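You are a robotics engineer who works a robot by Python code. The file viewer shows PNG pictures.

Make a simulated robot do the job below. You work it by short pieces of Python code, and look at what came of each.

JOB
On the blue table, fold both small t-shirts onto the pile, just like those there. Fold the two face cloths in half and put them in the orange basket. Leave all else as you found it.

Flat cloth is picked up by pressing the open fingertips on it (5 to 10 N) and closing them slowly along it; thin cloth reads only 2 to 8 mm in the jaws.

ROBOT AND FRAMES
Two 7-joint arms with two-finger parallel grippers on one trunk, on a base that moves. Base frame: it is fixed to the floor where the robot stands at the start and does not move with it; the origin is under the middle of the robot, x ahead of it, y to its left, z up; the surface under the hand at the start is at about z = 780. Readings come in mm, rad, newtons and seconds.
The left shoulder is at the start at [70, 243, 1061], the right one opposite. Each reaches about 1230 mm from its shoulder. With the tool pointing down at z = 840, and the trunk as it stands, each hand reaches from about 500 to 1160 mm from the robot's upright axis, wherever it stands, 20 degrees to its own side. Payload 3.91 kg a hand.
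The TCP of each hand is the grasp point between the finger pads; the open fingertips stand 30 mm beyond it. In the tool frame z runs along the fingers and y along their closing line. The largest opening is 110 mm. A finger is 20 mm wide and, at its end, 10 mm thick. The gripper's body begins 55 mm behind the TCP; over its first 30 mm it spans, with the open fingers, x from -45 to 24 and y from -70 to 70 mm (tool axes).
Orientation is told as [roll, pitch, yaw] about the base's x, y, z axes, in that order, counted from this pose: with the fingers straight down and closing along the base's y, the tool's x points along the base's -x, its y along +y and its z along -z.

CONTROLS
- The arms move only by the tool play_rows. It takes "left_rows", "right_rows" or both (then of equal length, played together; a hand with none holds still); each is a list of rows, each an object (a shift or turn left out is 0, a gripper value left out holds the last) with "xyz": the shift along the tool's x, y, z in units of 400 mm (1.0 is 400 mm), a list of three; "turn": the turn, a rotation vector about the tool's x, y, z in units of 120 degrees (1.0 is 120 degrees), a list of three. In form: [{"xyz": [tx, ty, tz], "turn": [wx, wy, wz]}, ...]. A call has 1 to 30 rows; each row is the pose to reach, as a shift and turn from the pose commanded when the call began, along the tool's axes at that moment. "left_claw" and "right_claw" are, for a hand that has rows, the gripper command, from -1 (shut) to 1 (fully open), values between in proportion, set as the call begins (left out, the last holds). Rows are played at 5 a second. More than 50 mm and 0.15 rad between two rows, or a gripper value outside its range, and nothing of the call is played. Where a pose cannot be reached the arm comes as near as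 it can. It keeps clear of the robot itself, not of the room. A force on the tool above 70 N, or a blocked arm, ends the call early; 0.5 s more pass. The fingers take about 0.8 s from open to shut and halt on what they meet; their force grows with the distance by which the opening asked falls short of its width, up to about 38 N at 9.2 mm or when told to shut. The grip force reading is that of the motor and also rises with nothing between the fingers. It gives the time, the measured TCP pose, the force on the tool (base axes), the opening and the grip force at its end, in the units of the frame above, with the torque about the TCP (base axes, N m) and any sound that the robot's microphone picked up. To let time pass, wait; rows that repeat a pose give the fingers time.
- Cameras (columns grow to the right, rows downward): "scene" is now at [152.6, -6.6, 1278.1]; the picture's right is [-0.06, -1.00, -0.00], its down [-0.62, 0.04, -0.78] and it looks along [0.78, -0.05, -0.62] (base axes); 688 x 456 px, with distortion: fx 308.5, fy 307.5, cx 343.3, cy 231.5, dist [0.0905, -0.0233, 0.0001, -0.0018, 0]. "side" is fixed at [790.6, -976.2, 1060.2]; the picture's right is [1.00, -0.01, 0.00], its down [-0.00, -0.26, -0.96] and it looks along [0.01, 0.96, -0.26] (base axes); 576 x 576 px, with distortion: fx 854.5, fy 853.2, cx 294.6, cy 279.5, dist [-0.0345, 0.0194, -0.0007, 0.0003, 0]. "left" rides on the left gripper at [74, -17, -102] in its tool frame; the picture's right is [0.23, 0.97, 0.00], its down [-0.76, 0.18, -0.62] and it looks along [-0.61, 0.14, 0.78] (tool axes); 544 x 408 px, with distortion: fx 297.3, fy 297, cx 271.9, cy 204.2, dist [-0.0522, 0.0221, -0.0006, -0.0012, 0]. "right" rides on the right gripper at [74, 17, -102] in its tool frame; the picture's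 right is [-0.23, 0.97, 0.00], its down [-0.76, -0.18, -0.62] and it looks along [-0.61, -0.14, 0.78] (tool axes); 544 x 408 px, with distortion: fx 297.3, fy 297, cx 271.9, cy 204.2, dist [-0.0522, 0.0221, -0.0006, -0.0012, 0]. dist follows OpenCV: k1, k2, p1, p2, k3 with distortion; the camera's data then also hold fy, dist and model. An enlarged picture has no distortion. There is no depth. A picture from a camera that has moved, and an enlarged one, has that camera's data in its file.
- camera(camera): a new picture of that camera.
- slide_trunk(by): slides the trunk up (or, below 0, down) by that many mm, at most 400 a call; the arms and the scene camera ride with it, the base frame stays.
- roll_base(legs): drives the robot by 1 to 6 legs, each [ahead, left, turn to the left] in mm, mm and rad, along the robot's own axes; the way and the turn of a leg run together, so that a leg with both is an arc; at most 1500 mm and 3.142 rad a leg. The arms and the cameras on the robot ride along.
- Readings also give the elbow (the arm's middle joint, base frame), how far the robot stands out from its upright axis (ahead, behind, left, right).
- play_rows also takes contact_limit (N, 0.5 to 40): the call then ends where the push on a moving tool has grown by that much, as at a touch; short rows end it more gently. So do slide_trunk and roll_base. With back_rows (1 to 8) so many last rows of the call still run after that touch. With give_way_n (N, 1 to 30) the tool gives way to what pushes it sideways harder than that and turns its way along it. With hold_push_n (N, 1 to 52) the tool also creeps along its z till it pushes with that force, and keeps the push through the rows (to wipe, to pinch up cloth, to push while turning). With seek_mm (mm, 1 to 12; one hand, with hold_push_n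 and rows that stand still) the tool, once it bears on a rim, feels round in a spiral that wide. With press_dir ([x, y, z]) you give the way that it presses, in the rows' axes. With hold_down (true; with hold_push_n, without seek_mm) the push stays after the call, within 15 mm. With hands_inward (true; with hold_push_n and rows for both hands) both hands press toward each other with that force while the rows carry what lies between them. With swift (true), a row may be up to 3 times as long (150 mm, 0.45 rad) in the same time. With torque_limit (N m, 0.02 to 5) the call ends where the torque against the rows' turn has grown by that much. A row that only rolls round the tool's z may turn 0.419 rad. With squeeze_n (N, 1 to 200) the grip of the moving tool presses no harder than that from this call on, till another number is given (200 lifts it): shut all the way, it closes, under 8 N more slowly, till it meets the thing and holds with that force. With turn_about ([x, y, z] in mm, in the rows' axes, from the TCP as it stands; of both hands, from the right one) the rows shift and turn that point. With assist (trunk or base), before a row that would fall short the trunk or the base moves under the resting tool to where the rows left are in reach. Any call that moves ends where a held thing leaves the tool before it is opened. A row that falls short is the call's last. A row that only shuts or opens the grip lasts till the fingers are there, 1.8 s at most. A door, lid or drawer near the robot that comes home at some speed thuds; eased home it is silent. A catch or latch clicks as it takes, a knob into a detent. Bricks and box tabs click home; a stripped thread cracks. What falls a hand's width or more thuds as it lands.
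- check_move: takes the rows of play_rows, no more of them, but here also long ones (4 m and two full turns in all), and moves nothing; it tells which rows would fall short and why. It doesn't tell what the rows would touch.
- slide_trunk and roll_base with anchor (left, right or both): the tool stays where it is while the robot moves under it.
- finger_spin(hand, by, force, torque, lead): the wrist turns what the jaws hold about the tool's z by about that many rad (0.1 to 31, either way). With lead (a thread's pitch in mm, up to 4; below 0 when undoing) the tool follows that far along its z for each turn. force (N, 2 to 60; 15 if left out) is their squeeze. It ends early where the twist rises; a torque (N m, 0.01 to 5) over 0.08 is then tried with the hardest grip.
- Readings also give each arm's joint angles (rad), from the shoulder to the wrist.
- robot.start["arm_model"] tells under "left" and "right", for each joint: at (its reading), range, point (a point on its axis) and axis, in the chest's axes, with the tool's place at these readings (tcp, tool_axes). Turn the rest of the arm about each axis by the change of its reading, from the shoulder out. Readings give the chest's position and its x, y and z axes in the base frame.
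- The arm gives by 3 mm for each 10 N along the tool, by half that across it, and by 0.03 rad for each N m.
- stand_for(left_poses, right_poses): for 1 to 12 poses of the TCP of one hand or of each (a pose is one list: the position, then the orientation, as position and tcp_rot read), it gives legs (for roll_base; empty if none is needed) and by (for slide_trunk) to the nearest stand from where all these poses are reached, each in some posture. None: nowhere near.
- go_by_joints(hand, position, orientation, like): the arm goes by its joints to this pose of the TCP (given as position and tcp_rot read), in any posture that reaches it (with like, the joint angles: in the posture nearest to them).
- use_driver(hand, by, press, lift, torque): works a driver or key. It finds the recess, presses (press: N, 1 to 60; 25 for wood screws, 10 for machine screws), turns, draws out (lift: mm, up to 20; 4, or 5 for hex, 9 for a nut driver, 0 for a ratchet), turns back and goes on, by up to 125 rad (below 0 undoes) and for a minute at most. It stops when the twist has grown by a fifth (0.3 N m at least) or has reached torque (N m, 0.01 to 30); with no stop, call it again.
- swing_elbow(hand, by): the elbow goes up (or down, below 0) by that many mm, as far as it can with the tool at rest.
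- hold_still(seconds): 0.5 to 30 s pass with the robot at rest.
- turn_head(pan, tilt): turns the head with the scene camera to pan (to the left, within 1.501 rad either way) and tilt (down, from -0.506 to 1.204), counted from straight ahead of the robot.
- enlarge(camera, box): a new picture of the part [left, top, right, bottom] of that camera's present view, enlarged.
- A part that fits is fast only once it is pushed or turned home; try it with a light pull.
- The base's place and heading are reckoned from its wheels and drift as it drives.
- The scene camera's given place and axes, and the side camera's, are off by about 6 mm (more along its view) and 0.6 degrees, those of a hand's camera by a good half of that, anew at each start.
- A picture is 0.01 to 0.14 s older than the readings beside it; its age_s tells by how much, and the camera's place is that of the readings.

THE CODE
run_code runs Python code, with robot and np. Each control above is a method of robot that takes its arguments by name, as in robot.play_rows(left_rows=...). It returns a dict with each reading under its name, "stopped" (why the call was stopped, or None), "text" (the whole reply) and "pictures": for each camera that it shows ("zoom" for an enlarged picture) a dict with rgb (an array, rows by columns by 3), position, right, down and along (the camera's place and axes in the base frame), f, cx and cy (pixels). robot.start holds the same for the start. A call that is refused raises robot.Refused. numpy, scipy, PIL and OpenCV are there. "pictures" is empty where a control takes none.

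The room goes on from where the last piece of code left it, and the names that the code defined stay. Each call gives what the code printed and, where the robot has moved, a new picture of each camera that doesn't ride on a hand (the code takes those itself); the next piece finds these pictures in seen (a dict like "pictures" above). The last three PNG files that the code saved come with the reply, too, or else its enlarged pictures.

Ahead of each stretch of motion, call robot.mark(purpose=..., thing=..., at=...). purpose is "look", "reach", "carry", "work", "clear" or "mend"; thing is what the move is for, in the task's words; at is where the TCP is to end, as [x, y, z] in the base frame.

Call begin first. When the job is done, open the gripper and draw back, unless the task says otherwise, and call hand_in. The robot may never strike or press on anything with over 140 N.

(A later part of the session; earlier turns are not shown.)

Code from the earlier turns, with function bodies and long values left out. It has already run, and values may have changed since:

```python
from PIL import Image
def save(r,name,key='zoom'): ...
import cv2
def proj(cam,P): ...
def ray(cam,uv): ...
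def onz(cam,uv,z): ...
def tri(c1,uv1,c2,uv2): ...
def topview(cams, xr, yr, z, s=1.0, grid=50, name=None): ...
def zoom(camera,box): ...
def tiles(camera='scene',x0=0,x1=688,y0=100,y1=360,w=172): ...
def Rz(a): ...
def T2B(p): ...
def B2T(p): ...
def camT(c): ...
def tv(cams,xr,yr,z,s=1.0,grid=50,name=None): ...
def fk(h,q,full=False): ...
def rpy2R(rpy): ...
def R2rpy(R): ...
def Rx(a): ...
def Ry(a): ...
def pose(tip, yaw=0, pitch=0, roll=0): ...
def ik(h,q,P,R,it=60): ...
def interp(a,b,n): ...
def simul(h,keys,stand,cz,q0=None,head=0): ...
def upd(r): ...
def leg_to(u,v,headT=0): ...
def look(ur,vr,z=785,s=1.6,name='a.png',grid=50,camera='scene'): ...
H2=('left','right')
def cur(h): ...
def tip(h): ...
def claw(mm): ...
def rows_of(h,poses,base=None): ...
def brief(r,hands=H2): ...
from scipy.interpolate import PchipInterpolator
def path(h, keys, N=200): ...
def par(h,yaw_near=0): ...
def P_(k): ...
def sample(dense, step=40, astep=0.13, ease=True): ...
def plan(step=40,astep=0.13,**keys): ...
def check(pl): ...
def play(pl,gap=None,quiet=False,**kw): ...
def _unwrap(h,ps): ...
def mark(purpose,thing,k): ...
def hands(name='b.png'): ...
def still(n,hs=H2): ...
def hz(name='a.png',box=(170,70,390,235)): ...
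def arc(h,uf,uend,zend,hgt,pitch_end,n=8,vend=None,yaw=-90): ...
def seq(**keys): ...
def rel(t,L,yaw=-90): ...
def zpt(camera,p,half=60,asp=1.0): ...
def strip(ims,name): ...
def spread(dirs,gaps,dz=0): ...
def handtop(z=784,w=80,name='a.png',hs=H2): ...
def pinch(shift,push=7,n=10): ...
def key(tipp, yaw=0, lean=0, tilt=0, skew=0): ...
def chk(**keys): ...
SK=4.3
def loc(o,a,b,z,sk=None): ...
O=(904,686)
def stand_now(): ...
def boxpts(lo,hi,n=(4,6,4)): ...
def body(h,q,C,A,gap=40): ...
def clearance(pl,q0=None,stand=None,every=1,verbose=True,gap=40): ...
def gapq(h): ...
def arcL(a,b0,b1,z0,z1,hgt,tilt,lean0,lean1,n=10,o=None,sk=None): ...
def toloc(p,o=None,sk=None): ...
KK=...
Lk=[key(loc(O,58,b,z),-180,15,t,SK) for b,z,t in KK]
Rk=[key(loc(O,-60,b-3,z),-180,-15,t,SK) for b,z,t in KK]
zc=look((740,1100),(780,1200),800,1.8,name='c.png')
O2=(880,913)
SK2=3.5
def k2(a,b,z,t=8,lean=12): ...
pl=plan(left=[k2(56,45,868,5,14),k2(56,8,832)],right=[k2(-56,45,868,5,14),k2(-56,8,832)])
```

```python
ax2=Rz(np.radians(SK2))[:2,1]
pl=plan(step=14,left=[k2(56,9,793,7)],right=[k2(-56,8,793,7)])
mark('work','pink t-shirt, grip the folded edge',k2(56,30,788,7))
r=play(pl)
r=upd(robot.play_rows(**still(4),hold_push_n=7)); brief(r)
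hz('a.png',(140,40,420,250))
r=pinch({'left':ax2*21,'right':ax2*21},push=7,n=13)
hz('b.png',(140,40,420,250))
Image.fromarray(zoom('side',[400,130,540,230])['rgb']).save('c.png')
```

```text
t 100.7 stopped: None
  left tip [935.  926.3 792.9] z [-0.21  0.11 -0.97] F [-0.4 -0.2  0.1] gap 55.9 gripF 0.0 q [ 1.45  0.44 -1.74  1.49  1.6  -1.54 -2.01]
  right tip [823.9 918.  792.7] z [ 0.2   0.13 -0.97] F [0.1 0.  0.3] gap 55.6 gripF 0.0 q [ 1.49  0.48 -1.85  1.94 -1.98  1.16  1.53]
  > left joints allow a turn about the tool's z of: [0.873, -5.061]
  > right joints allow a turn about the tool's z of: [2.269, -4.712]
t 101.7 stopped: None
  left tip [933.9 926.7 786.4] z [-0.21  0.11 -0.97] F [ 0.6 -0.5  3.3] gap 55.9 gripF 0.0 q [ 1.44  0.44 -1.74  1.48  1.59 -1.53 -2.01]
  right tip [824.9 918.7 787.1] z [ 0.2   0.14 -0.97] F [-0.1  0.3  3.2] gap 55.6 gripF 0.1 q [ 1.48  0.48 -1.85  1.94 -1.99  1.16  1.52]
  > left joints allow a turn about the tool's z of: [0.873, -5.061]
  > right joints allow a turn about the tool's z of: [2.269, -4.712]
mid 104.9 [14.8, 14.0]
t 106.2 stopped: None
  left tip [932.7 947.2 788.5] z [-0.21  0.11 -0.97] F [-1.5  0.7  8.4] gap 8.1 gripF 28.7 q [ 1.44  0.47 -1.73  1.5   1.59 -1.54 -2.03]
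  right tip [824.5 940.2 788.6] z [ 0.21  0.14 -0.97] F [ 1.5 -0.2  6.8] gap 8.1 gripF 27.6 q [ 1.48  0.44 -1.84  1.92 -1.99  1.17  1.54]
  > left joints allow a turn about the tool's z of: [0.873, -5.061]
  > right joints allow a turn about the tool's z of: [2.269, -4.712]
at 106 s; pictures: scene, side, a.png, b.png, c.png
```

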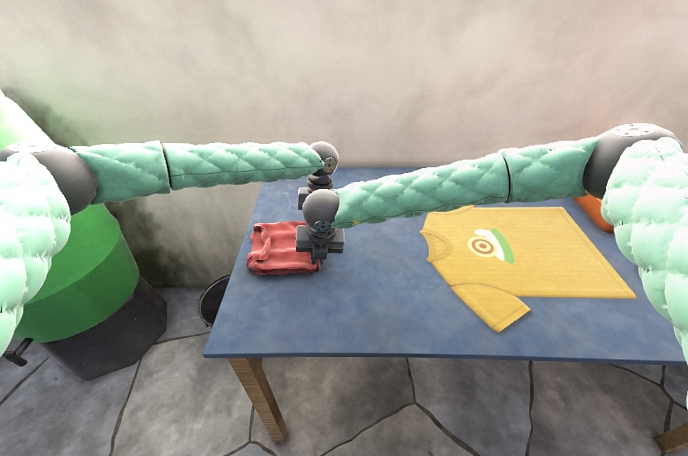

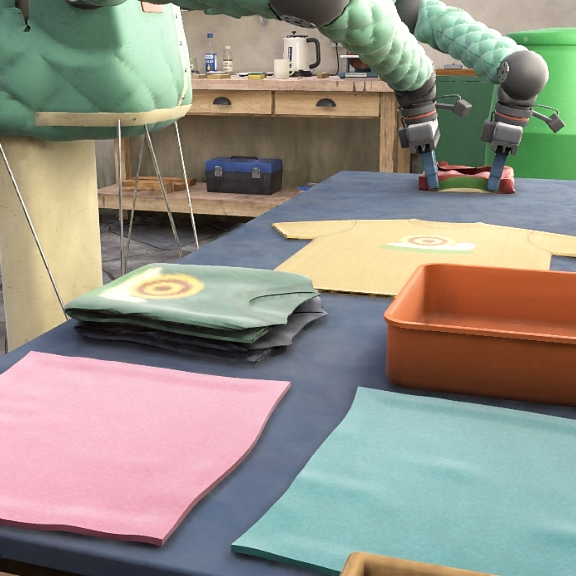

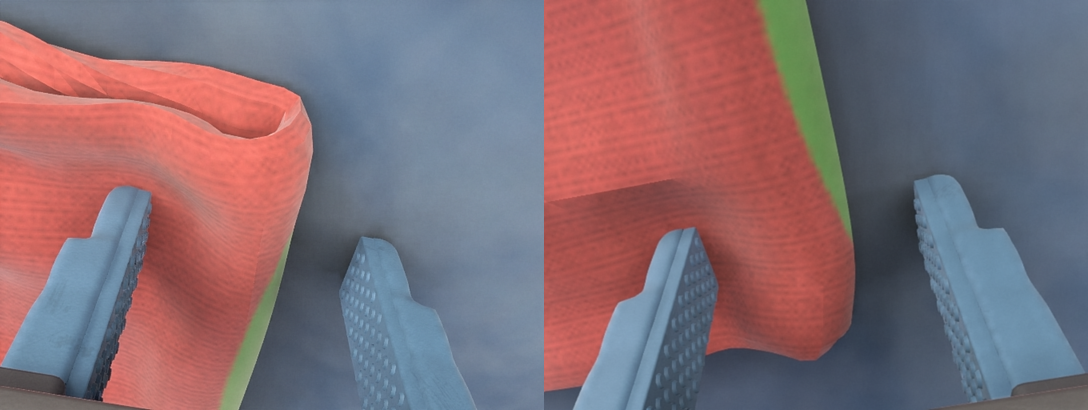

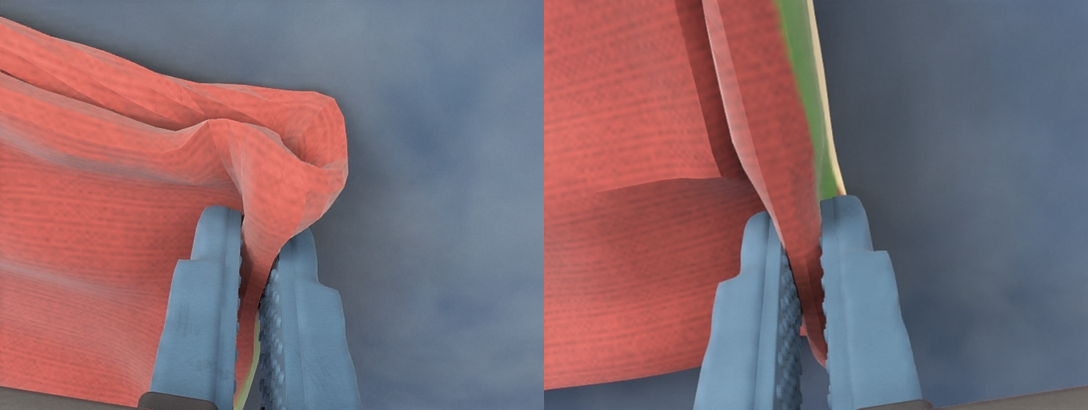

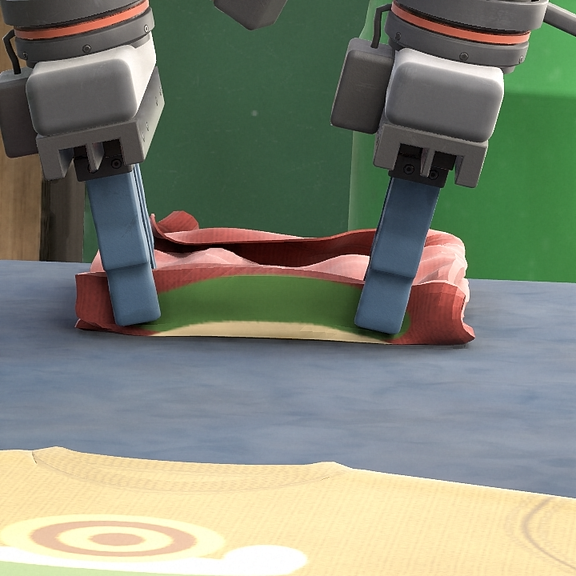

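```python
cL,cR=tip('left'),tip('right'); mid0=(cL+cR)/2; HALF=np.linalg.norm(cL-cR)/2; print(mid0,HALF,np.degrees(np.arctan2(*(cL-cR)[1::-1])))
def pair(c,sk,t=0,lean=12,half=None):
    half=HALF if half is None else half
    return key(loc(c,half,0,c[2],sk),-180,lean,t,sk),key(loc(c,-half,0,c[2],sk),-180,-lean,t,sk)
def pairplan(ks,step=30,astep=0.1,start=None,N=200):
    # ks rows: u,v,z,skew,tilt,lean
    K=np.array(([start] if start is not None else [])+ks,float); D=PchipInterpolator(np.linspace(0,1,len(K)),K)(np.linspace(0,1,N))
    ps=[pair(d[:3],d[3],d[4],d[5]) for d in D]
    return sample({'left':np.array([p[0] for p in ps]),'right':np.array([p[1] for p in ps])},step,astep)
st=[*mid0,3.7,7,12]
ks=[[mid0[0]-1,mid0[1]+14,850,3.7,12,12],[mid0[0]-3,mid0[1]+50,920,3.7,12,13],[mid0[0]-6,mid0[1]+90,985,4,5,14],[865,mid0[1]+85,1040,15,0,14],[830,930,1065,55,0,14],[780,800,1070,90,0,14]]
pl=pairplan(ks,start=st)
out,q=clearance(pl,gap=8); check(pl)
for su,sv in ((60,380),(100,300),(60,250)):
    C=np.array([su+10,sv,1201]); A=np.eye(3)
    kk=[[845,70,1020,90,0,14],[800,70,990,90,10,14],[730,70,930,90,25,14],[670,70,870,90,38,14],[640,70,840,90,45,14],[600,70,860,90,45,14]]
    p2=pairplan(kk,start=[780-136+su,800-870+sv,1070,90,0,14]); print(su,sv); clearance(p2,q0=q,stand=(C,A),gap=8)
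```

```text
[878.59732158 943.66095092 788.55020824] 54.20826211906255 3.7094583267231065
  closest (0, 21, 'body', 'camera') end (23, 31, 'body', 'camera') max ik err 0 lowest body z 866 {'left': array([ 1.83,  0.6 , -1.7 ,  2.02,  1.81, -1.26, -0.18]), 'right': array([ 1.72,  0.88, -1.57,  2.1 , -1.35,  1.39, -0.35])}
24 rows; check: every row is in reach
60 380
  closest (0, 31, 'body', 'camera') end (21, 31, 'body', 'camera') max ik err 0 lowest body z 843 {'left': array([ 1.26,  0.15, -1.57,  1.57,  2.08, -1.4 , -0.13]), 'right': array([ 1.46,  1.15, -1.81,  1.88, -1.01,  1.68, -0.78])}
100 300
  closest (0, 31, 'body', 'camera') end (18, 31, 'body', 'camera') max ik err 0 lowest body z 843 {'left': array([ 1.28,  0.31, -1.61,  1.78,  2.09, -1.34, -0.1 ]), 'right': array([ 1.41,  1.1 , -1.78,  2.02, -1.01,  1.58, -0.63])}
60 250
  closest (0, 31, 'body', 'camera') end (17, 31, 'body', 'camera') max ik err 0 lowest body z 843 {'left': array([ 1.3 ,  0.38, -1.61,  1.76,  2.12, -1.39, -0.19]), 'right': array([ 1.42,  0.98, -1.77,  1.94, -0.98,  1.56, -0.59])}
at 106 s; pictures: scene, side
```

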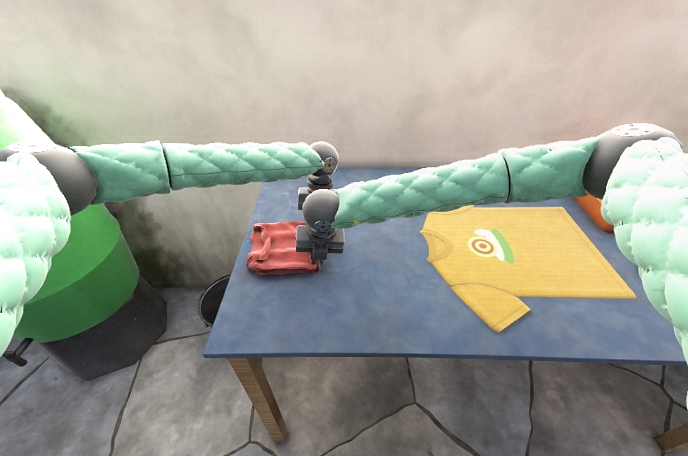

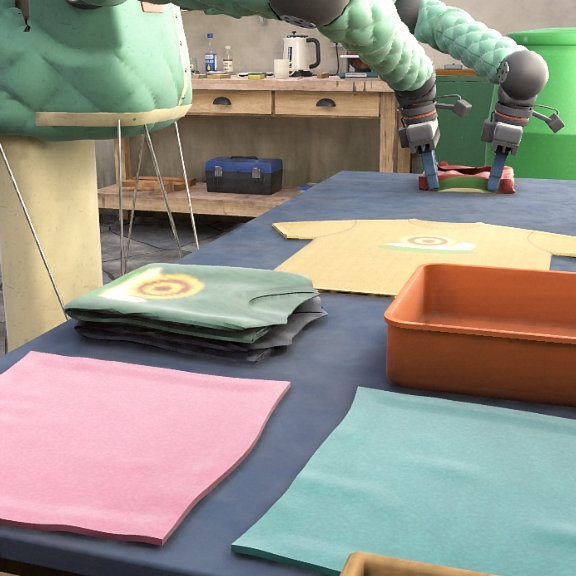

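```python
for su,sv in ((60,380),(100,300),(30,330),(60,250)):
    C=np.array([su+10,sv,1201]); A=np.eye(3)
    kk=[[845,70,1020,90,0,14],[800,70,990,90,-10,14],[730,70,930,90,-25,14],[670,70,870,90,-38,14],[640,70,840,90,-45,14],[600,70,860,90,-45,14]]
    p2=pairplan(kk,start=[780-136+su,800-870+sv,1070,90,0,14]); print(su,sv); clearance(p2,q0=q,stand=(C,A),gap=8)
pl=pairplan(ks[:4],start=st,step=26)
mark('carry','pink t-shirt',pair(ks[3][:3],ks[3][3])[0])
r=play(pl)
A_=zpt('side',[865,1030,950],170); B_=zpt('scene',[865,1030,950],220)
strip([A_['rgb'],B_['rgb']],'a.png'); hands('b.png')
```

```text
60 380
  closest (0, 31, 'body', 'camera') end (21, 31, 'body', 'camera') max ik err 0 lowest body z 843 {'left': array([ 1.54,  0.01, -1.96,  2.11,  0.56, -1.51,  0.63]), 'right': array([ 1.15,  1.58, -1.7 ,  2.48, -2.76,  0.68, -0.25])}
100 300
  closest (0, 31, 'body', 'camera') end (19, 59, 'body', 'camera') max ik err 70 lowest body z 832 {'left': array([ 1.51,  0.13, -1.99,  2.29,  0.48, -1.6 ,  0.65]), 'right': array([ 0.76,  1.47, -1.36,  2.49, -2.84,  0.9 , -0.12])}
30 330
  closest (0, 31, 'body', 'camera') end (21, 31, 'body', 'camera') max ik err 0 lowest body z 843 {'left': array([ 1.51,  0.14, -1.94,  2.15,  0.5 , -1.48,  0.54]), 'right': array([ 1.11,  1.44, -1.62,  2.46, -2.76,  0.8 , -0.19])}
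60 250
  closest (0, 31, 'body', 'camera') end (18, 40, 'body', 'camera') max ik err 38 lowest body z 843 {'left': array([ 1.47,  0.29, -1.95,  2.31,  0.42, -1.53,  0.52]), 'right': array([ 0.87,  1.29, -1.4 ,  2.49, -2.84,  1.04, -0.14])}
t 110.0 stopped: None
  left tip [ 917.3 1043.2 1036.8] z [-0.24 -0.06 -0.97] F [-1.2 -0.3  0.1] gap 7.0 gripF 30.0 q [ 1.66  0.71 -1.58  1.66  1.86 -1.7  -1.92]
  right tip [ 812.9 1014.4 1037.2] z [ 0.23  0.06 -0.97] F [ 0.6  0.4 -0.4] gap 7.8 gripF 29.9 q [ 1.76  0.31 -1.66  1.91 -1.65  1.42  1.36]
  > left joints allow a turn about the tool's z of: [1.047, -5.236]
  > right joints allow a turn about the tool's z of: [1.571, -4.189]
at 110 s; pictures: scene, side, a.png, b.png
```

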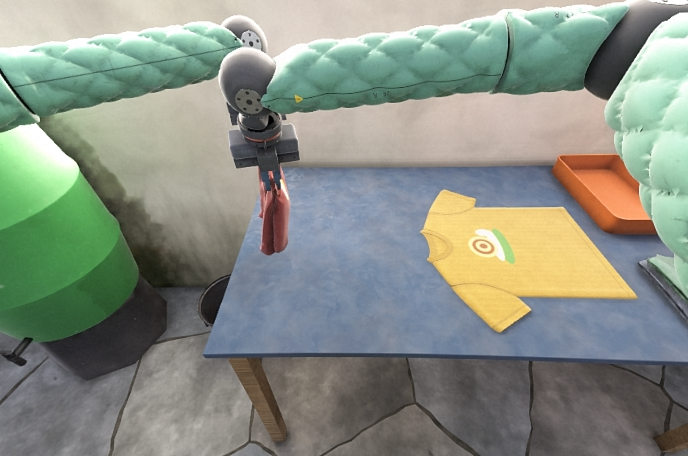

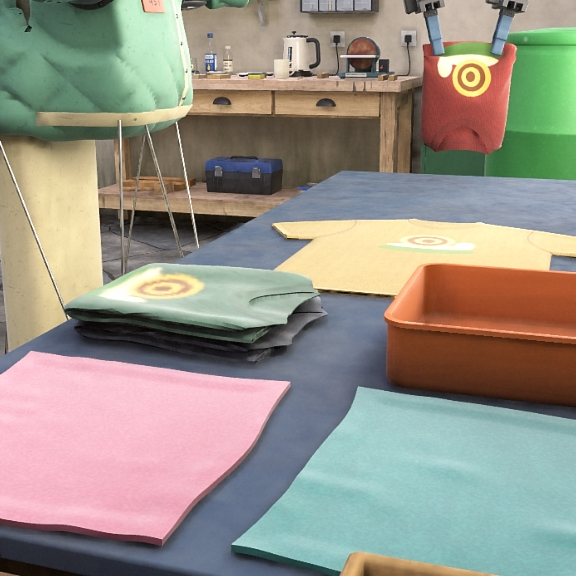

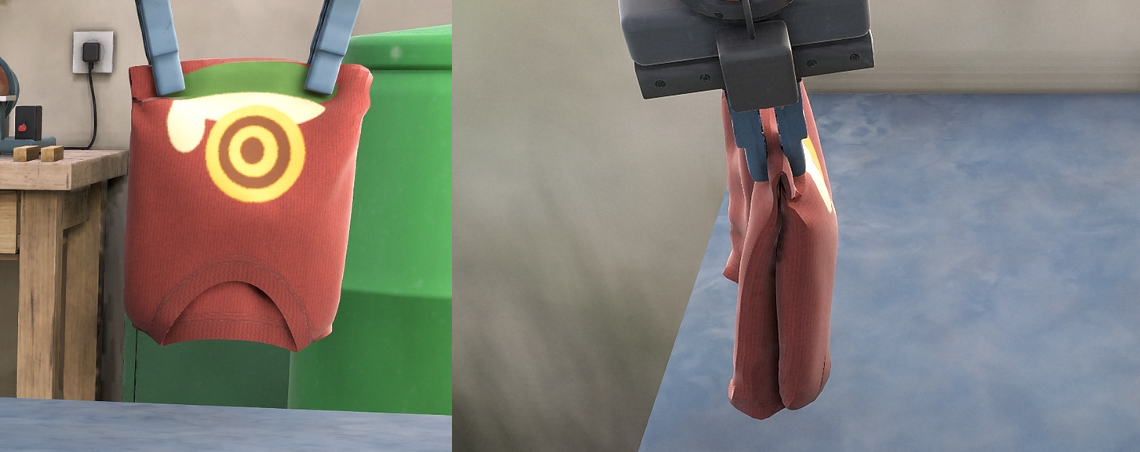

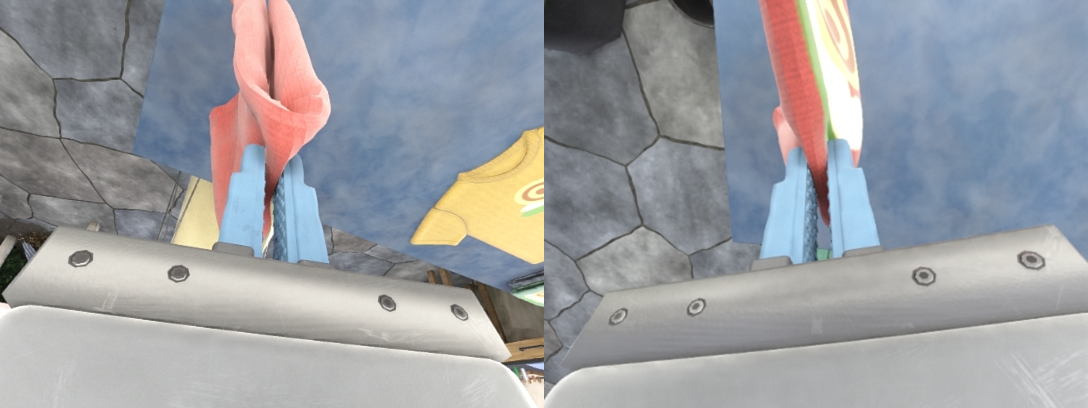

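```python
def midtip(): return (tip('left')+tip('right'))/2
st=[*midtip(),15,0,14]
ks=[[880,900,1068,45,0,14],[910,720,1075,80,0,14],[930,570,1075,90,0,14]]
pl=pairplan(ks,start=st,step=36,astep=0.1)
out,q=clearance(pl,gap=8); check(pl)
C=np.array([10+10,380,1201]); A=np.eye(3)
kk=[[845,70,1020,90,0,14],[800,70,990,90,-10,14],[730,70,930,90,-25,14],[670,70,870,90,-38,14],[640,70,840,90,-45,14],[600,70,860,90,-45,14]]
clearance(pairplan(kk,start=[804,80,1075,90,0,14]),q0=q,stand=(C,A),gap=8)
mark('carry','pink t-shirt',pair([804,80,1075],90)[0])
r=play(pl)
if not r['stopped']:
    r=upd(robot.roll_base(legs=[leg_to(10,380)])); brief(r); print(B2T(list(r['robot x, y, heading'][:2])+[0]),np.degrees(r['robot x, y, heading'][2]))
```

```text
closest (0, 31, 'body', 'camera') end (16, 31, 'body', 'camera') max ik err 0 lowest body z 1113 {'left': array([ 1.74,  0.11, -1.64,  1.38,  1.82, -1.33, -0.32]), 'right': array([ 1.71,  1.03, -1.59,  1.69, -1.3 ,  1.51, -0.91])}
17 rows; check: every row is in reach
  closest (0, 31, 'body', 'camera') end (14, 31, 'body', 'camera') max ik err 0 lowest body z 843 {'left': array([ 1.53,  0.06, -1.94,  2.04,  0.55, -1.44,  0.54]), 'right': array([ 1.16,  1.51, -1.65,  2.39, -2.66,  0.68, -0.3 ])}
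t 114.9 stopped: None
  left tip [ 932.   623.4 1074.6] z [ 0.01 -0.25 -0.97] F [-0.2 -0.2 -0.5] gap 6.8 gripF 29.0 q [ 1.74  0.13 -1.62  1.42  1.8  -1.32 -0.3 ]
  right tip [ 932.7  516.5 1075.7] z [ 0.    0.24 -0.97] F [-0.2  0.3 -0.3] gap 7.3 gripF 28.3 q [ 1.68  1.03 -1.53  1.71 -1.32  1.53 -0.88]
  > left joints allow a turn about the tool's z of: [2.618, -3.84]
  > right joints allow a turn about the tool's z of: [3.84, -2.094]
t 119.2 stopped: None
  left tip [ 807.4  142.6 1075. ] z [ 0.01 -0.25 -0.97] F [-0.5 -0.6 -0.4] gap 6.8 gripF 29.3 q [ 1.74  0.14 -1.62  1.42  1.8  -1.32 -0.3 ]
  right tip [ 808.5   35.  1076.3] z [ 0.    0.24 -0.97] F [-0.2  0.2 -0.1] gap 7.3 gripF 28.2 q [ 1.68  1.03 -1.53  1.71 -1.32  1.53 -0.88]
[  9.90894988 386.25682222   0.        ] -17.647100090029355
at 119 s; pictures: scene, side
```

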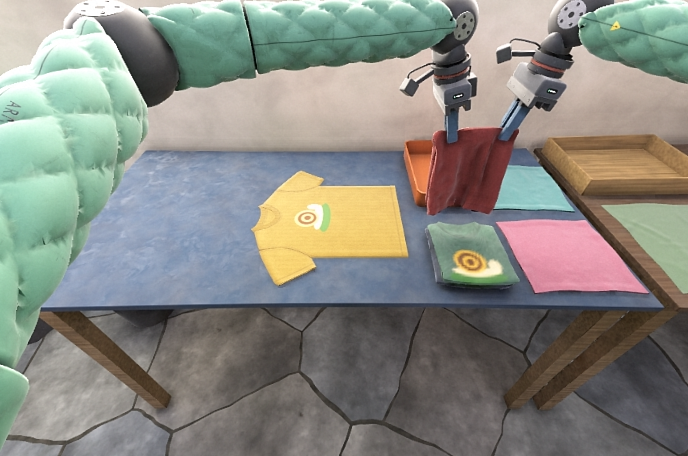

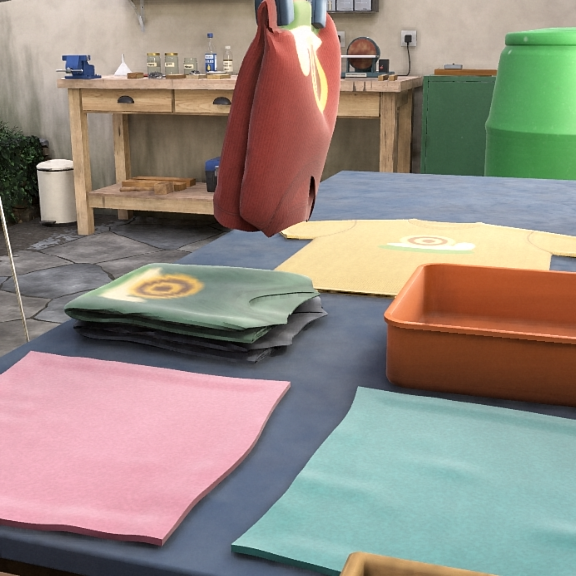

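```python
zc=look((540,900),(-100,260),816,2.4,name='a.png',grid=20)
s1=robot.camera(camera='side')['pictures']['side']
Z1=zoom('scene',[400,110,560,300]); Z2=zoom('side',[40,0,420,380])
strip([Z1['rgb'],Z2['rgb']],'b.png')
ca,cb=hands('c.png')
print(Z1['rgb'].shape,Z2['rgb'].shape)
```

```text
(452, 688, 3) (576, 576, 3)
at 121 s; pictures: a.png, b.png, c.png
```

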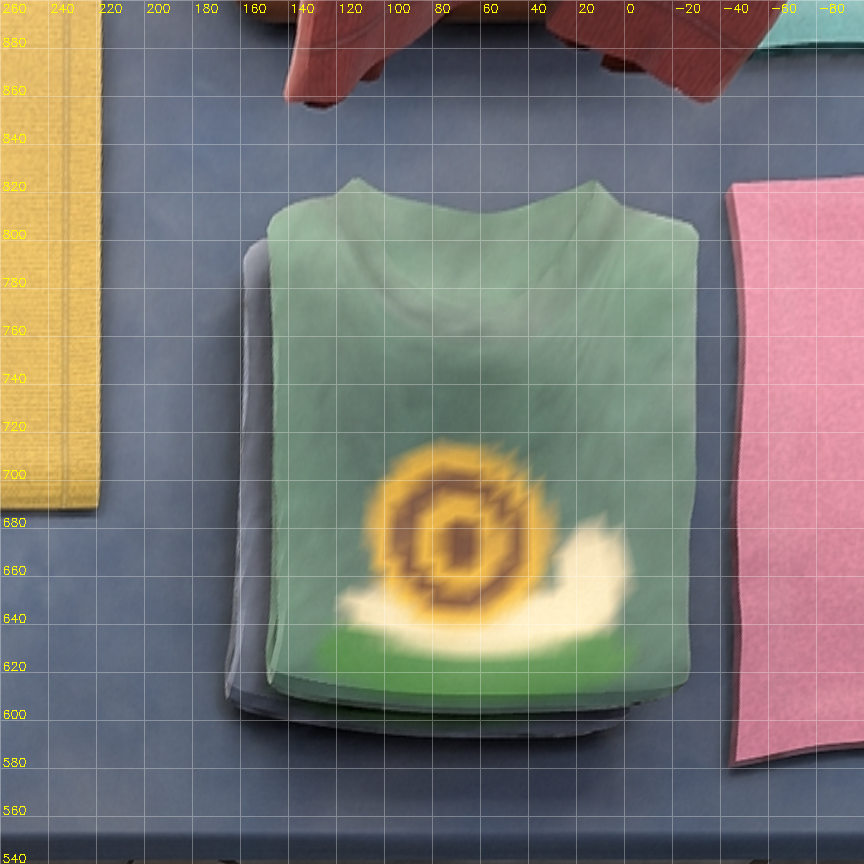

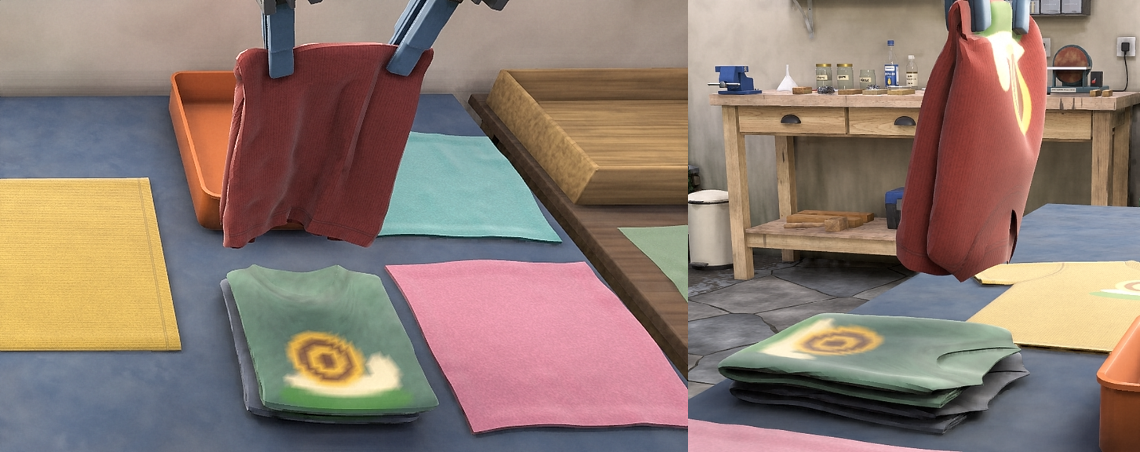

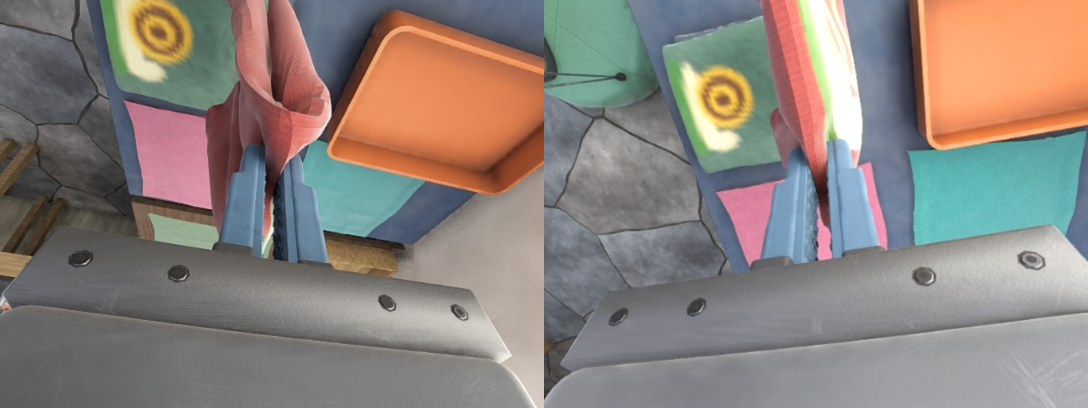

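```python
o1=tv(ca,(560,900),(-80,220),816,1.8,grid=20); o2=tv(cb,(560,900),(-80,220),816,1.8,grid=20)
Image.fromarray(np.hstack([o1,o2])).save('a.png')
# where the side camera puts the fingertips, to tie its frame to the present one
sd=robot.camera(camera='side')['pictures']['side']
for h in H2: print(h,proj(sd,T2B(tip(h)))[0].round(1))
Image.fromarray(zoom('side',[200,0,380,180])['rgb']).save('b.png')
```

```text
left [307.7  32.3]
right [274.5  28.7]
at 121 s; pictures: a.png, b.png
```

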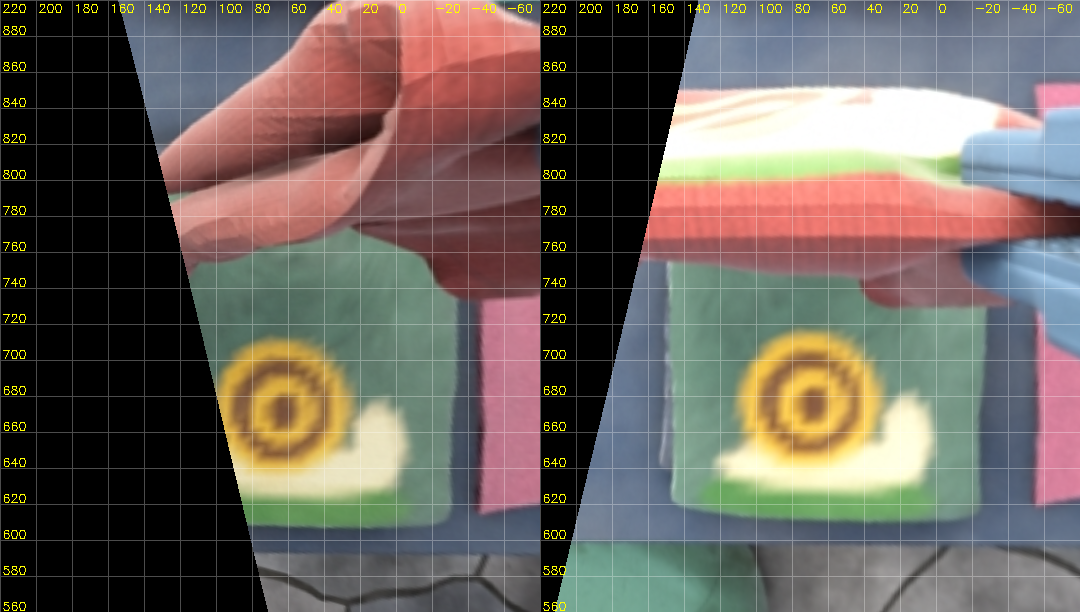

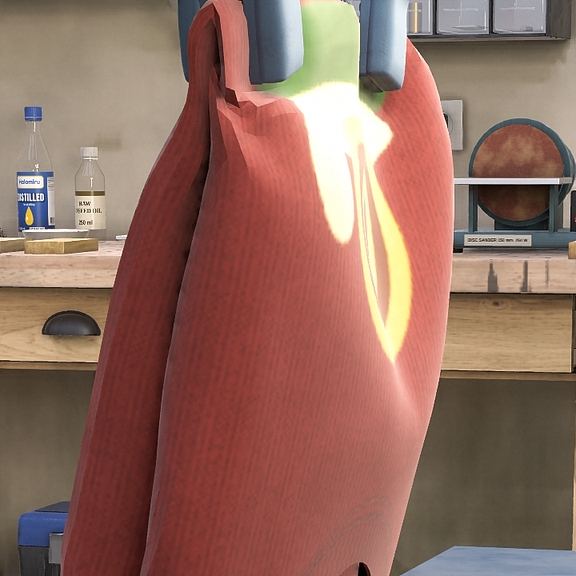

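```python
st=[*midtip(),90,0,14]
ks=[[815,68,1050,90,-22,14],[815,59,1020,90,-42,14]]
pl=pairplan(ks,start=st,step=22,astep=0.09)
out,q=clearance(pl,gap=8); check(pl)
mark('carry','pink t-shirt onto the pile',pair([636,59,840],90,-50)[0])
r=play(pl)
robot.camera(camera='side')
def sideov(box=(40,0,440,400),v=-25,name='a.png',us=range(580,921,20),zs=range(780,1041,20)):
    Z=zoom('side',box); im=Z['rgb'].copy(); ov=im.copy()
    for u in us:
        p,_=proj(Z,T2B([[u,v,zs[0]],[u,v,zs[-1]]])); cv2.line(ov,tuple(p[0].round().astype(int)),tuple(p[1].round().astype(int)),(255,255,255),1)
        if u%40==0: cv2.putText(im,str(u),tuple((p[0]+[-12,14]).astype(int)),0,0.4,(255,255,0),1); cv2.putText(ov,str(u),tuple((p[0]+[-12,14]).astype(int)),0,0.4,(255,255,0),1)
    for z in zs:
        p,_=proj(Z,T2B([[us[0],v,z],[us[-1],v,z]])); cv2.line(ov,tuple(p[0].round().astype(int)),tuple(p[1].round().astype(int)),(255,255,255),1)
        for I in (im,ov): cv2.putText(I,str(z),tuple((p[1]+[2,4]).astype(int)),0,0.4,(255,255,0),1)
    out=cv2.addWeighted(ov,0.3,im,0.7,0); Image.fromarray(cv2.resize(out,None,fx=1.5,fy=1.5)).save(name)
sideov()
```

```text
closest (0, 31, 'body', 'camera') end (9, 31, 'body', 'camera') max ik err 0 lowest body z 1028 {'left': array([ 1.75,  0.11, -1.81,  1.68,  0.94, -1.13,  0.14]), 'right': array([ 1.51,  1.26, -1.54,  2.01, -1.96,  0.86, -0.78])}
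10 rows; check: every row is in reach
t 123.4 stopped: None
  left tip [ 814.2  112.3 1019.8] z [ 0.65 -0.24 -0.72] F [-0.3  0.1 -0.3] gap 6.8 gripF 28.8 q [ 1.82  0.1  -1.87  1.7   0.97 -1.09  0.19]
  right tip [ 814.6    4.8 1019.6] z [ 0.65  0.25 -0.72] F [-0.2  0.6 -0.4] gap 7.0 gripF 27.4 q [ 1.5   1.27 -1.52  2.03 -1.96  0.87 -0.77]
  > left joints allow a turn about the tool's z of: [3.316, -3.84]
  > right joints allow a turn about the tool's z of: [3.84, -2.269]
at 124 s; pictures: scene, side, a.png
```

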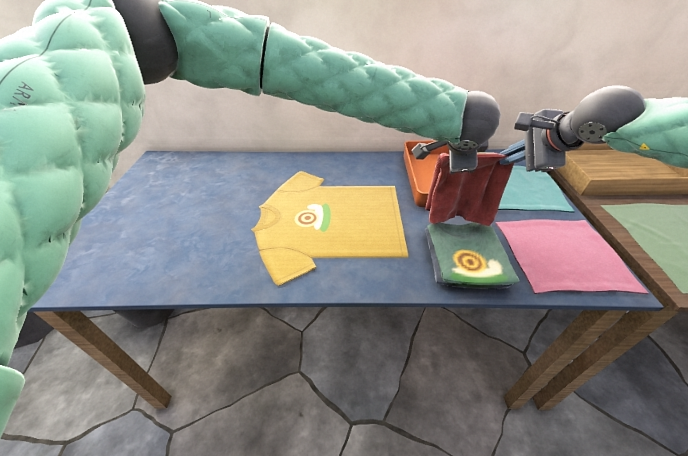

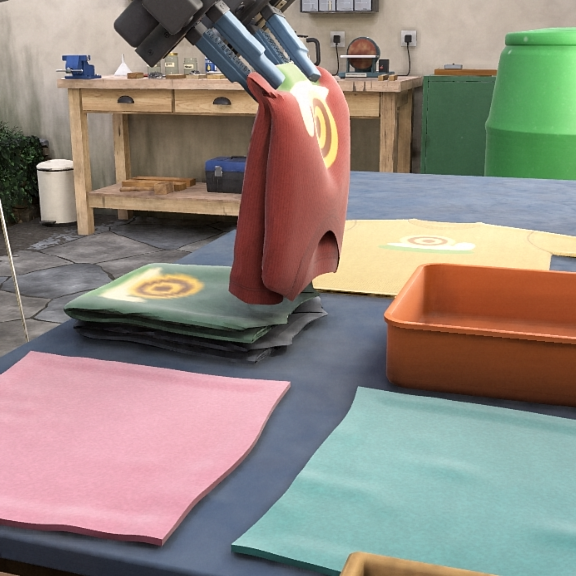

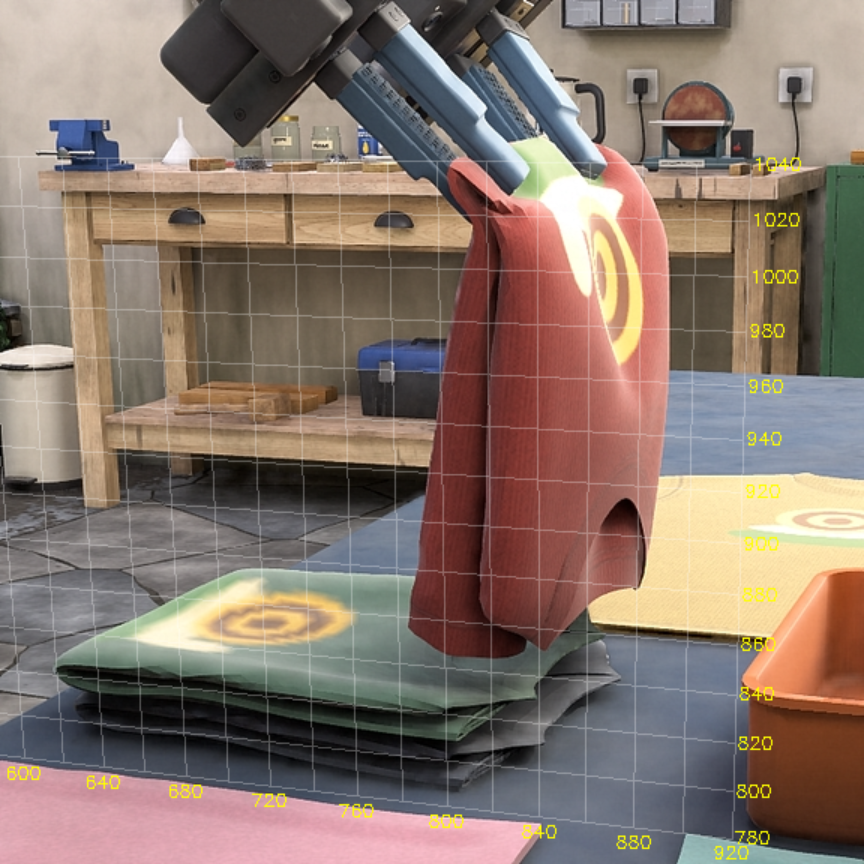

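```python
st=[*midtip(),90,-42,14]
ks=[[830,59,1010,90,-45,14],[805,59,998,90,-47,14],[760,59,973,90,-49,14],[710,59,932,90,-50,14],[666,59,882,90,-50,14],[637,59,841,90,-50,14]]
pl=pairplan(ks,start=st,step=16,astep=0.09)
out,q=clearance(pl,gap=8); check(pl)
r=play(pl)
robot.camera(camera='side')
sideov((0,120,360,400),zs=range(780,921,20))
hands('b.png')
zc=look((540,900),(-100,260),840,2.4,name='c.png',grid=20)
```

```text
closest (0, 31, 'body', 'camera') end (18, 31, 'body', 'camera') max ik err 0 lowest body z 835 {'left': array([ 1.44,  0.06, -1.9 ,  1.95,  0.41, -1.45,  0.45]), 'right': array([ 0.97,  1.48, -1.48,  2.31, -2.82,  0.62, -0.23])}
19 rows; check: every row is in reach
t 128.2 stopped: None
  left tip [636.6 112.6 840.7] z [ 0.74 -0.24 -0.63] F [ 0.3 -0.1  0.4] gap 6.8 gripF 29.1 q [ 1.63 -0.02 -2.05  1.96  0.51 -1.38  0.65]
  right tip [637.2   4.8 841.4] z [ 0.74  0.24 -0.62] F [ 0.2  0.3 -0.1] gap 7.0 gripF 33.5 q [ 1.17  1.49 -1.68  2.33 -2.85  0.62 -0.19]
  > left joints allow a turn about the tool's z of: [1.571, -3.665]
  > right joints allow a turn about the tool's z of: [3.142, -2.793]
at 128 s; pictures: scene, side, a.png, b.png, c.png
```

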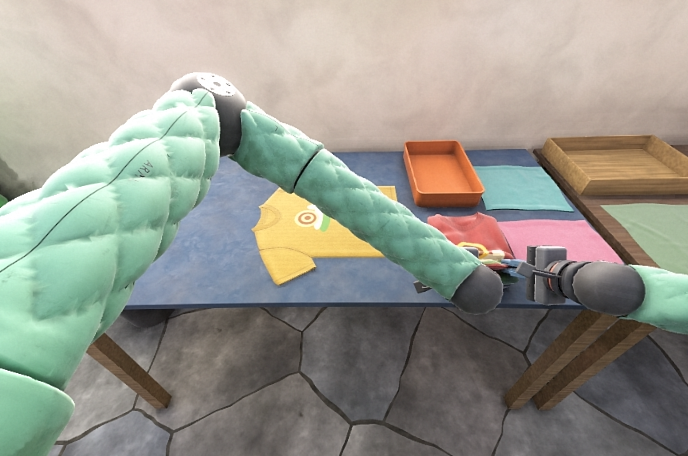

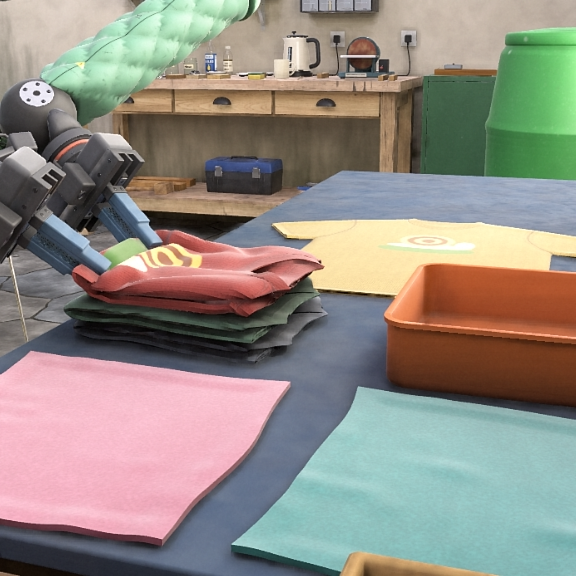

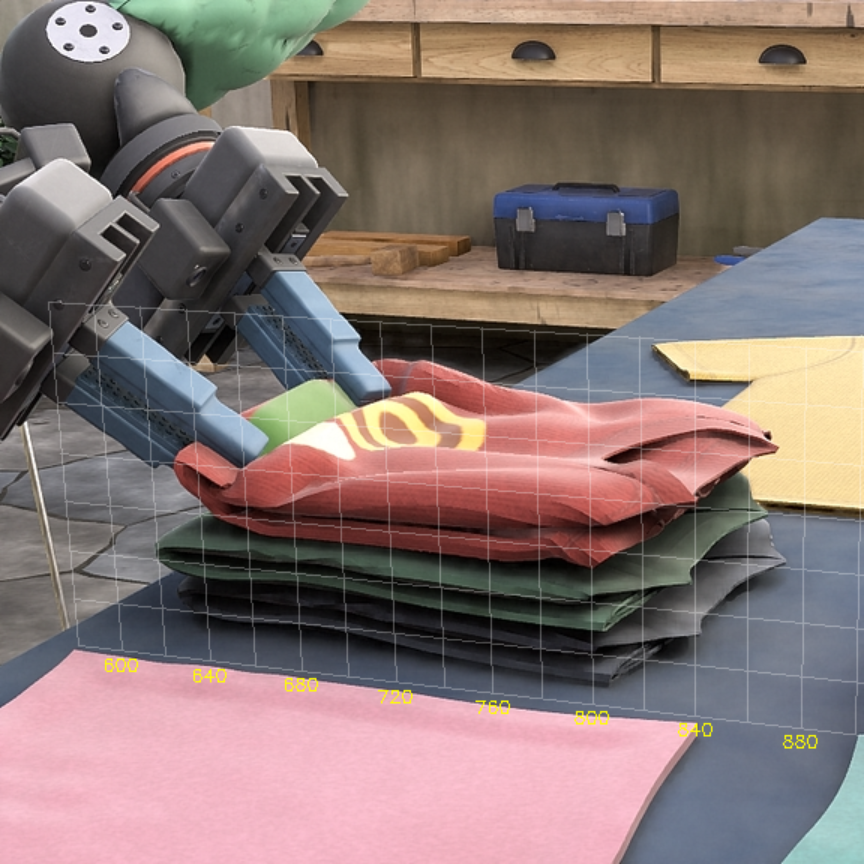

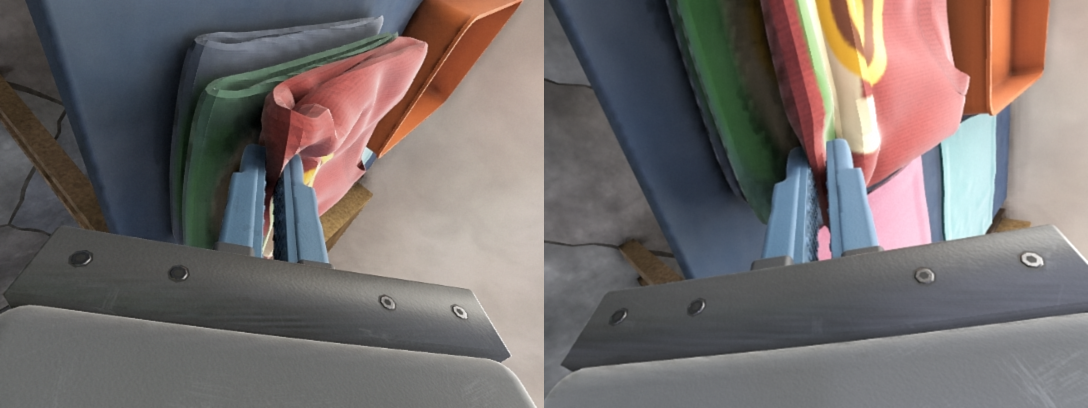

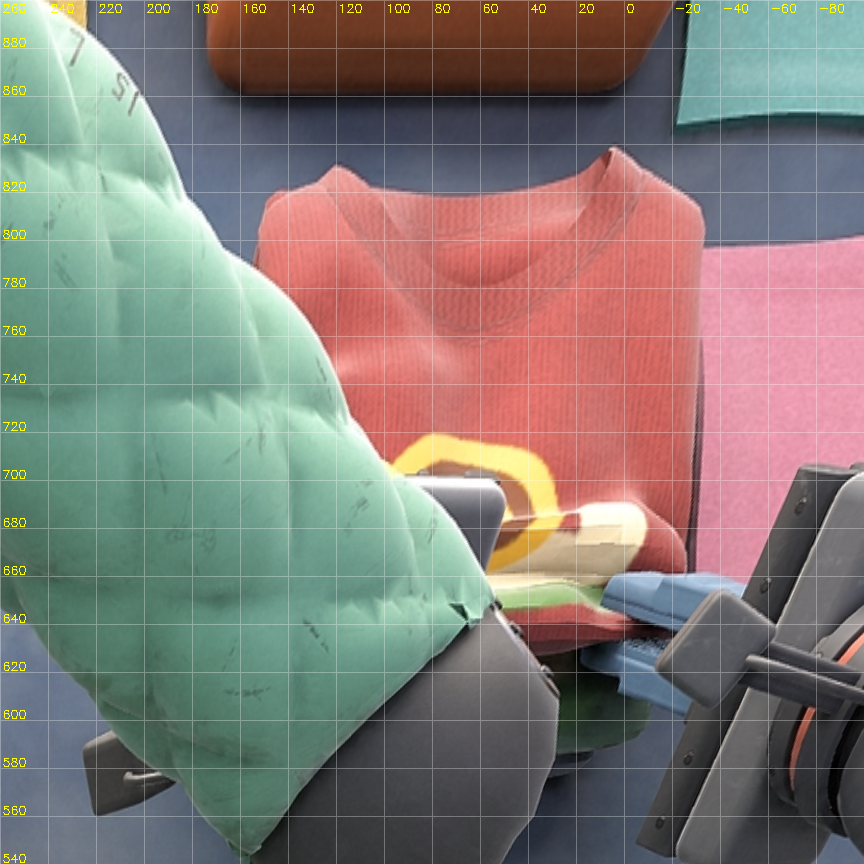

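```python
def pairseq(ks):
    ps=[pair(k[:3],k[3],k[4],k[5]) for k in ks]; return seq(left=[p[0] for p in ps],right=[p[1] for p in ps])
p1=pairseq([[633,59,840,90,-49,14],[630,59,840,90,-48,14]]); check(p1)
r=play(p1,quiet=True)
mark('clear','pink t-shirt',pair([590,70,910],90,-25)[0])
ks=[[629,59,843,90,-47,14],[628,59,846,90,-46,14],[622,59,848,90,-44,14],[610,59,852,90,-41,14],[596,59,862,90,-37,14],[588,62,882,90,-32,14],[590,70,910,90,-25,14]]
p2=pairseq(ks); check(p2)
r=play(p2,gap=32)
sideov((0,120,360,400),zs=range(780,921,20))
hands('b.png')
```

```text
2 rows; check: every row is in reach
7 rows; check: every row is in reach
t 131.7 stopped: None
  left tip [590.5 125.1 909.5] z [ 0.41 -0.24 -0.88] F [ 0.5  0.7 -0.5] gap 31.7 gripF 0.1 q [ 1.67  0.1  -1.84  2.02  1.02 -1.24  0.45]
  right tip [591.   16.4 910.4] z [ 0.41  0.24 -0.88] F [-0.2 -0.2 -0.1] gap 32.0 gripF 0.1 q [ 1.4   1.5  -1.62  2.38 -1.95  0.97 -0.65]
  > left joints allow a turn about the tool's z of: [3.491, -3.491]
  > right joints allow a turn about the tool's z of: [3.665, -2.269]
at 132 s; pictures: scene, side, a.png, b.png
```

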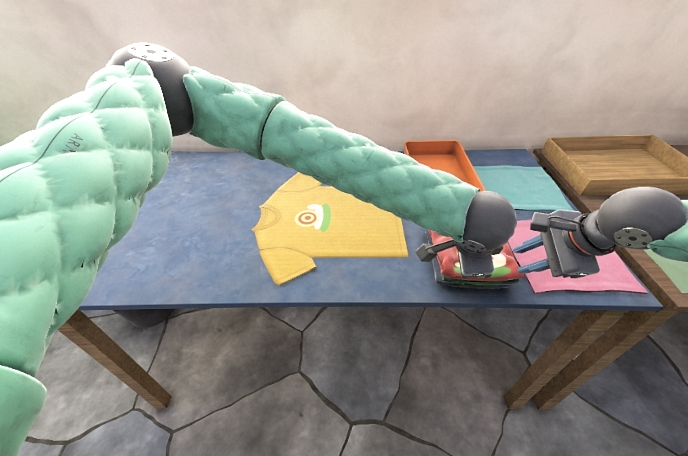

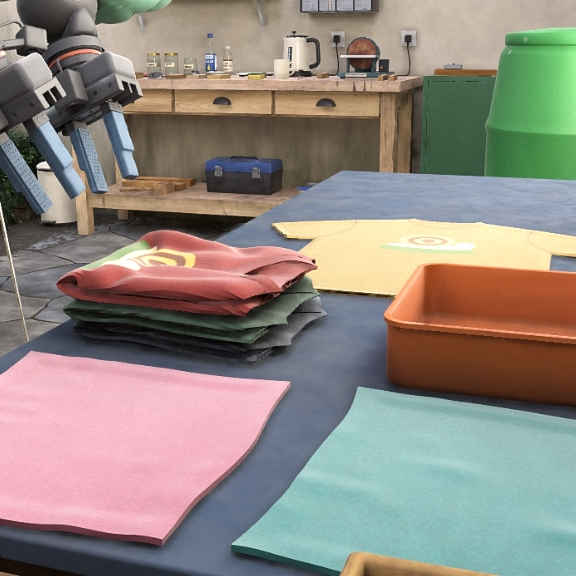

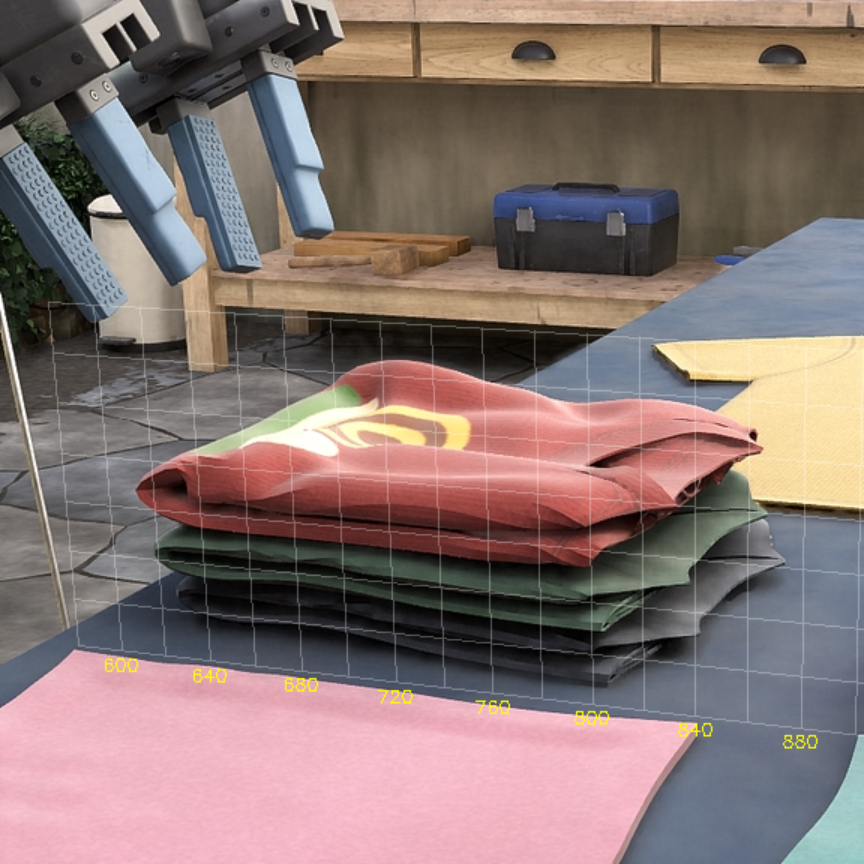

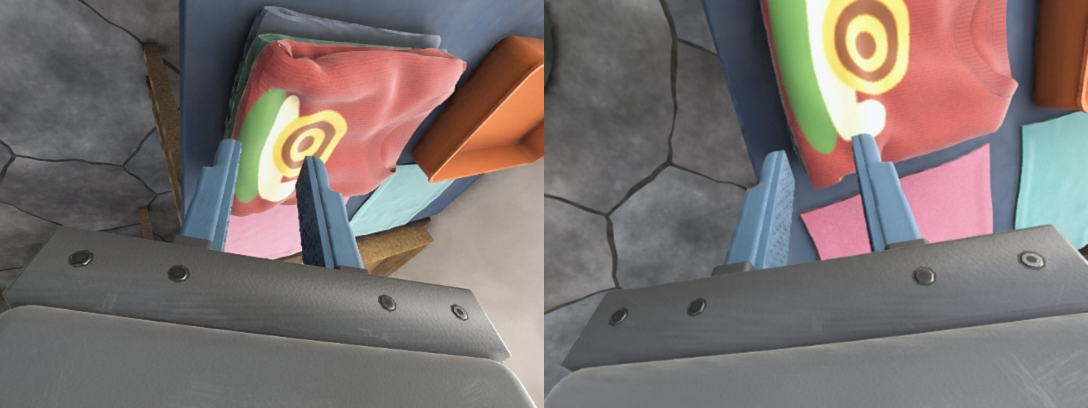

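```python
zc=look((560,1200),(160,720),785,1.6,name='a.png')
```

```text
at 132 s; pictures: a.png
```

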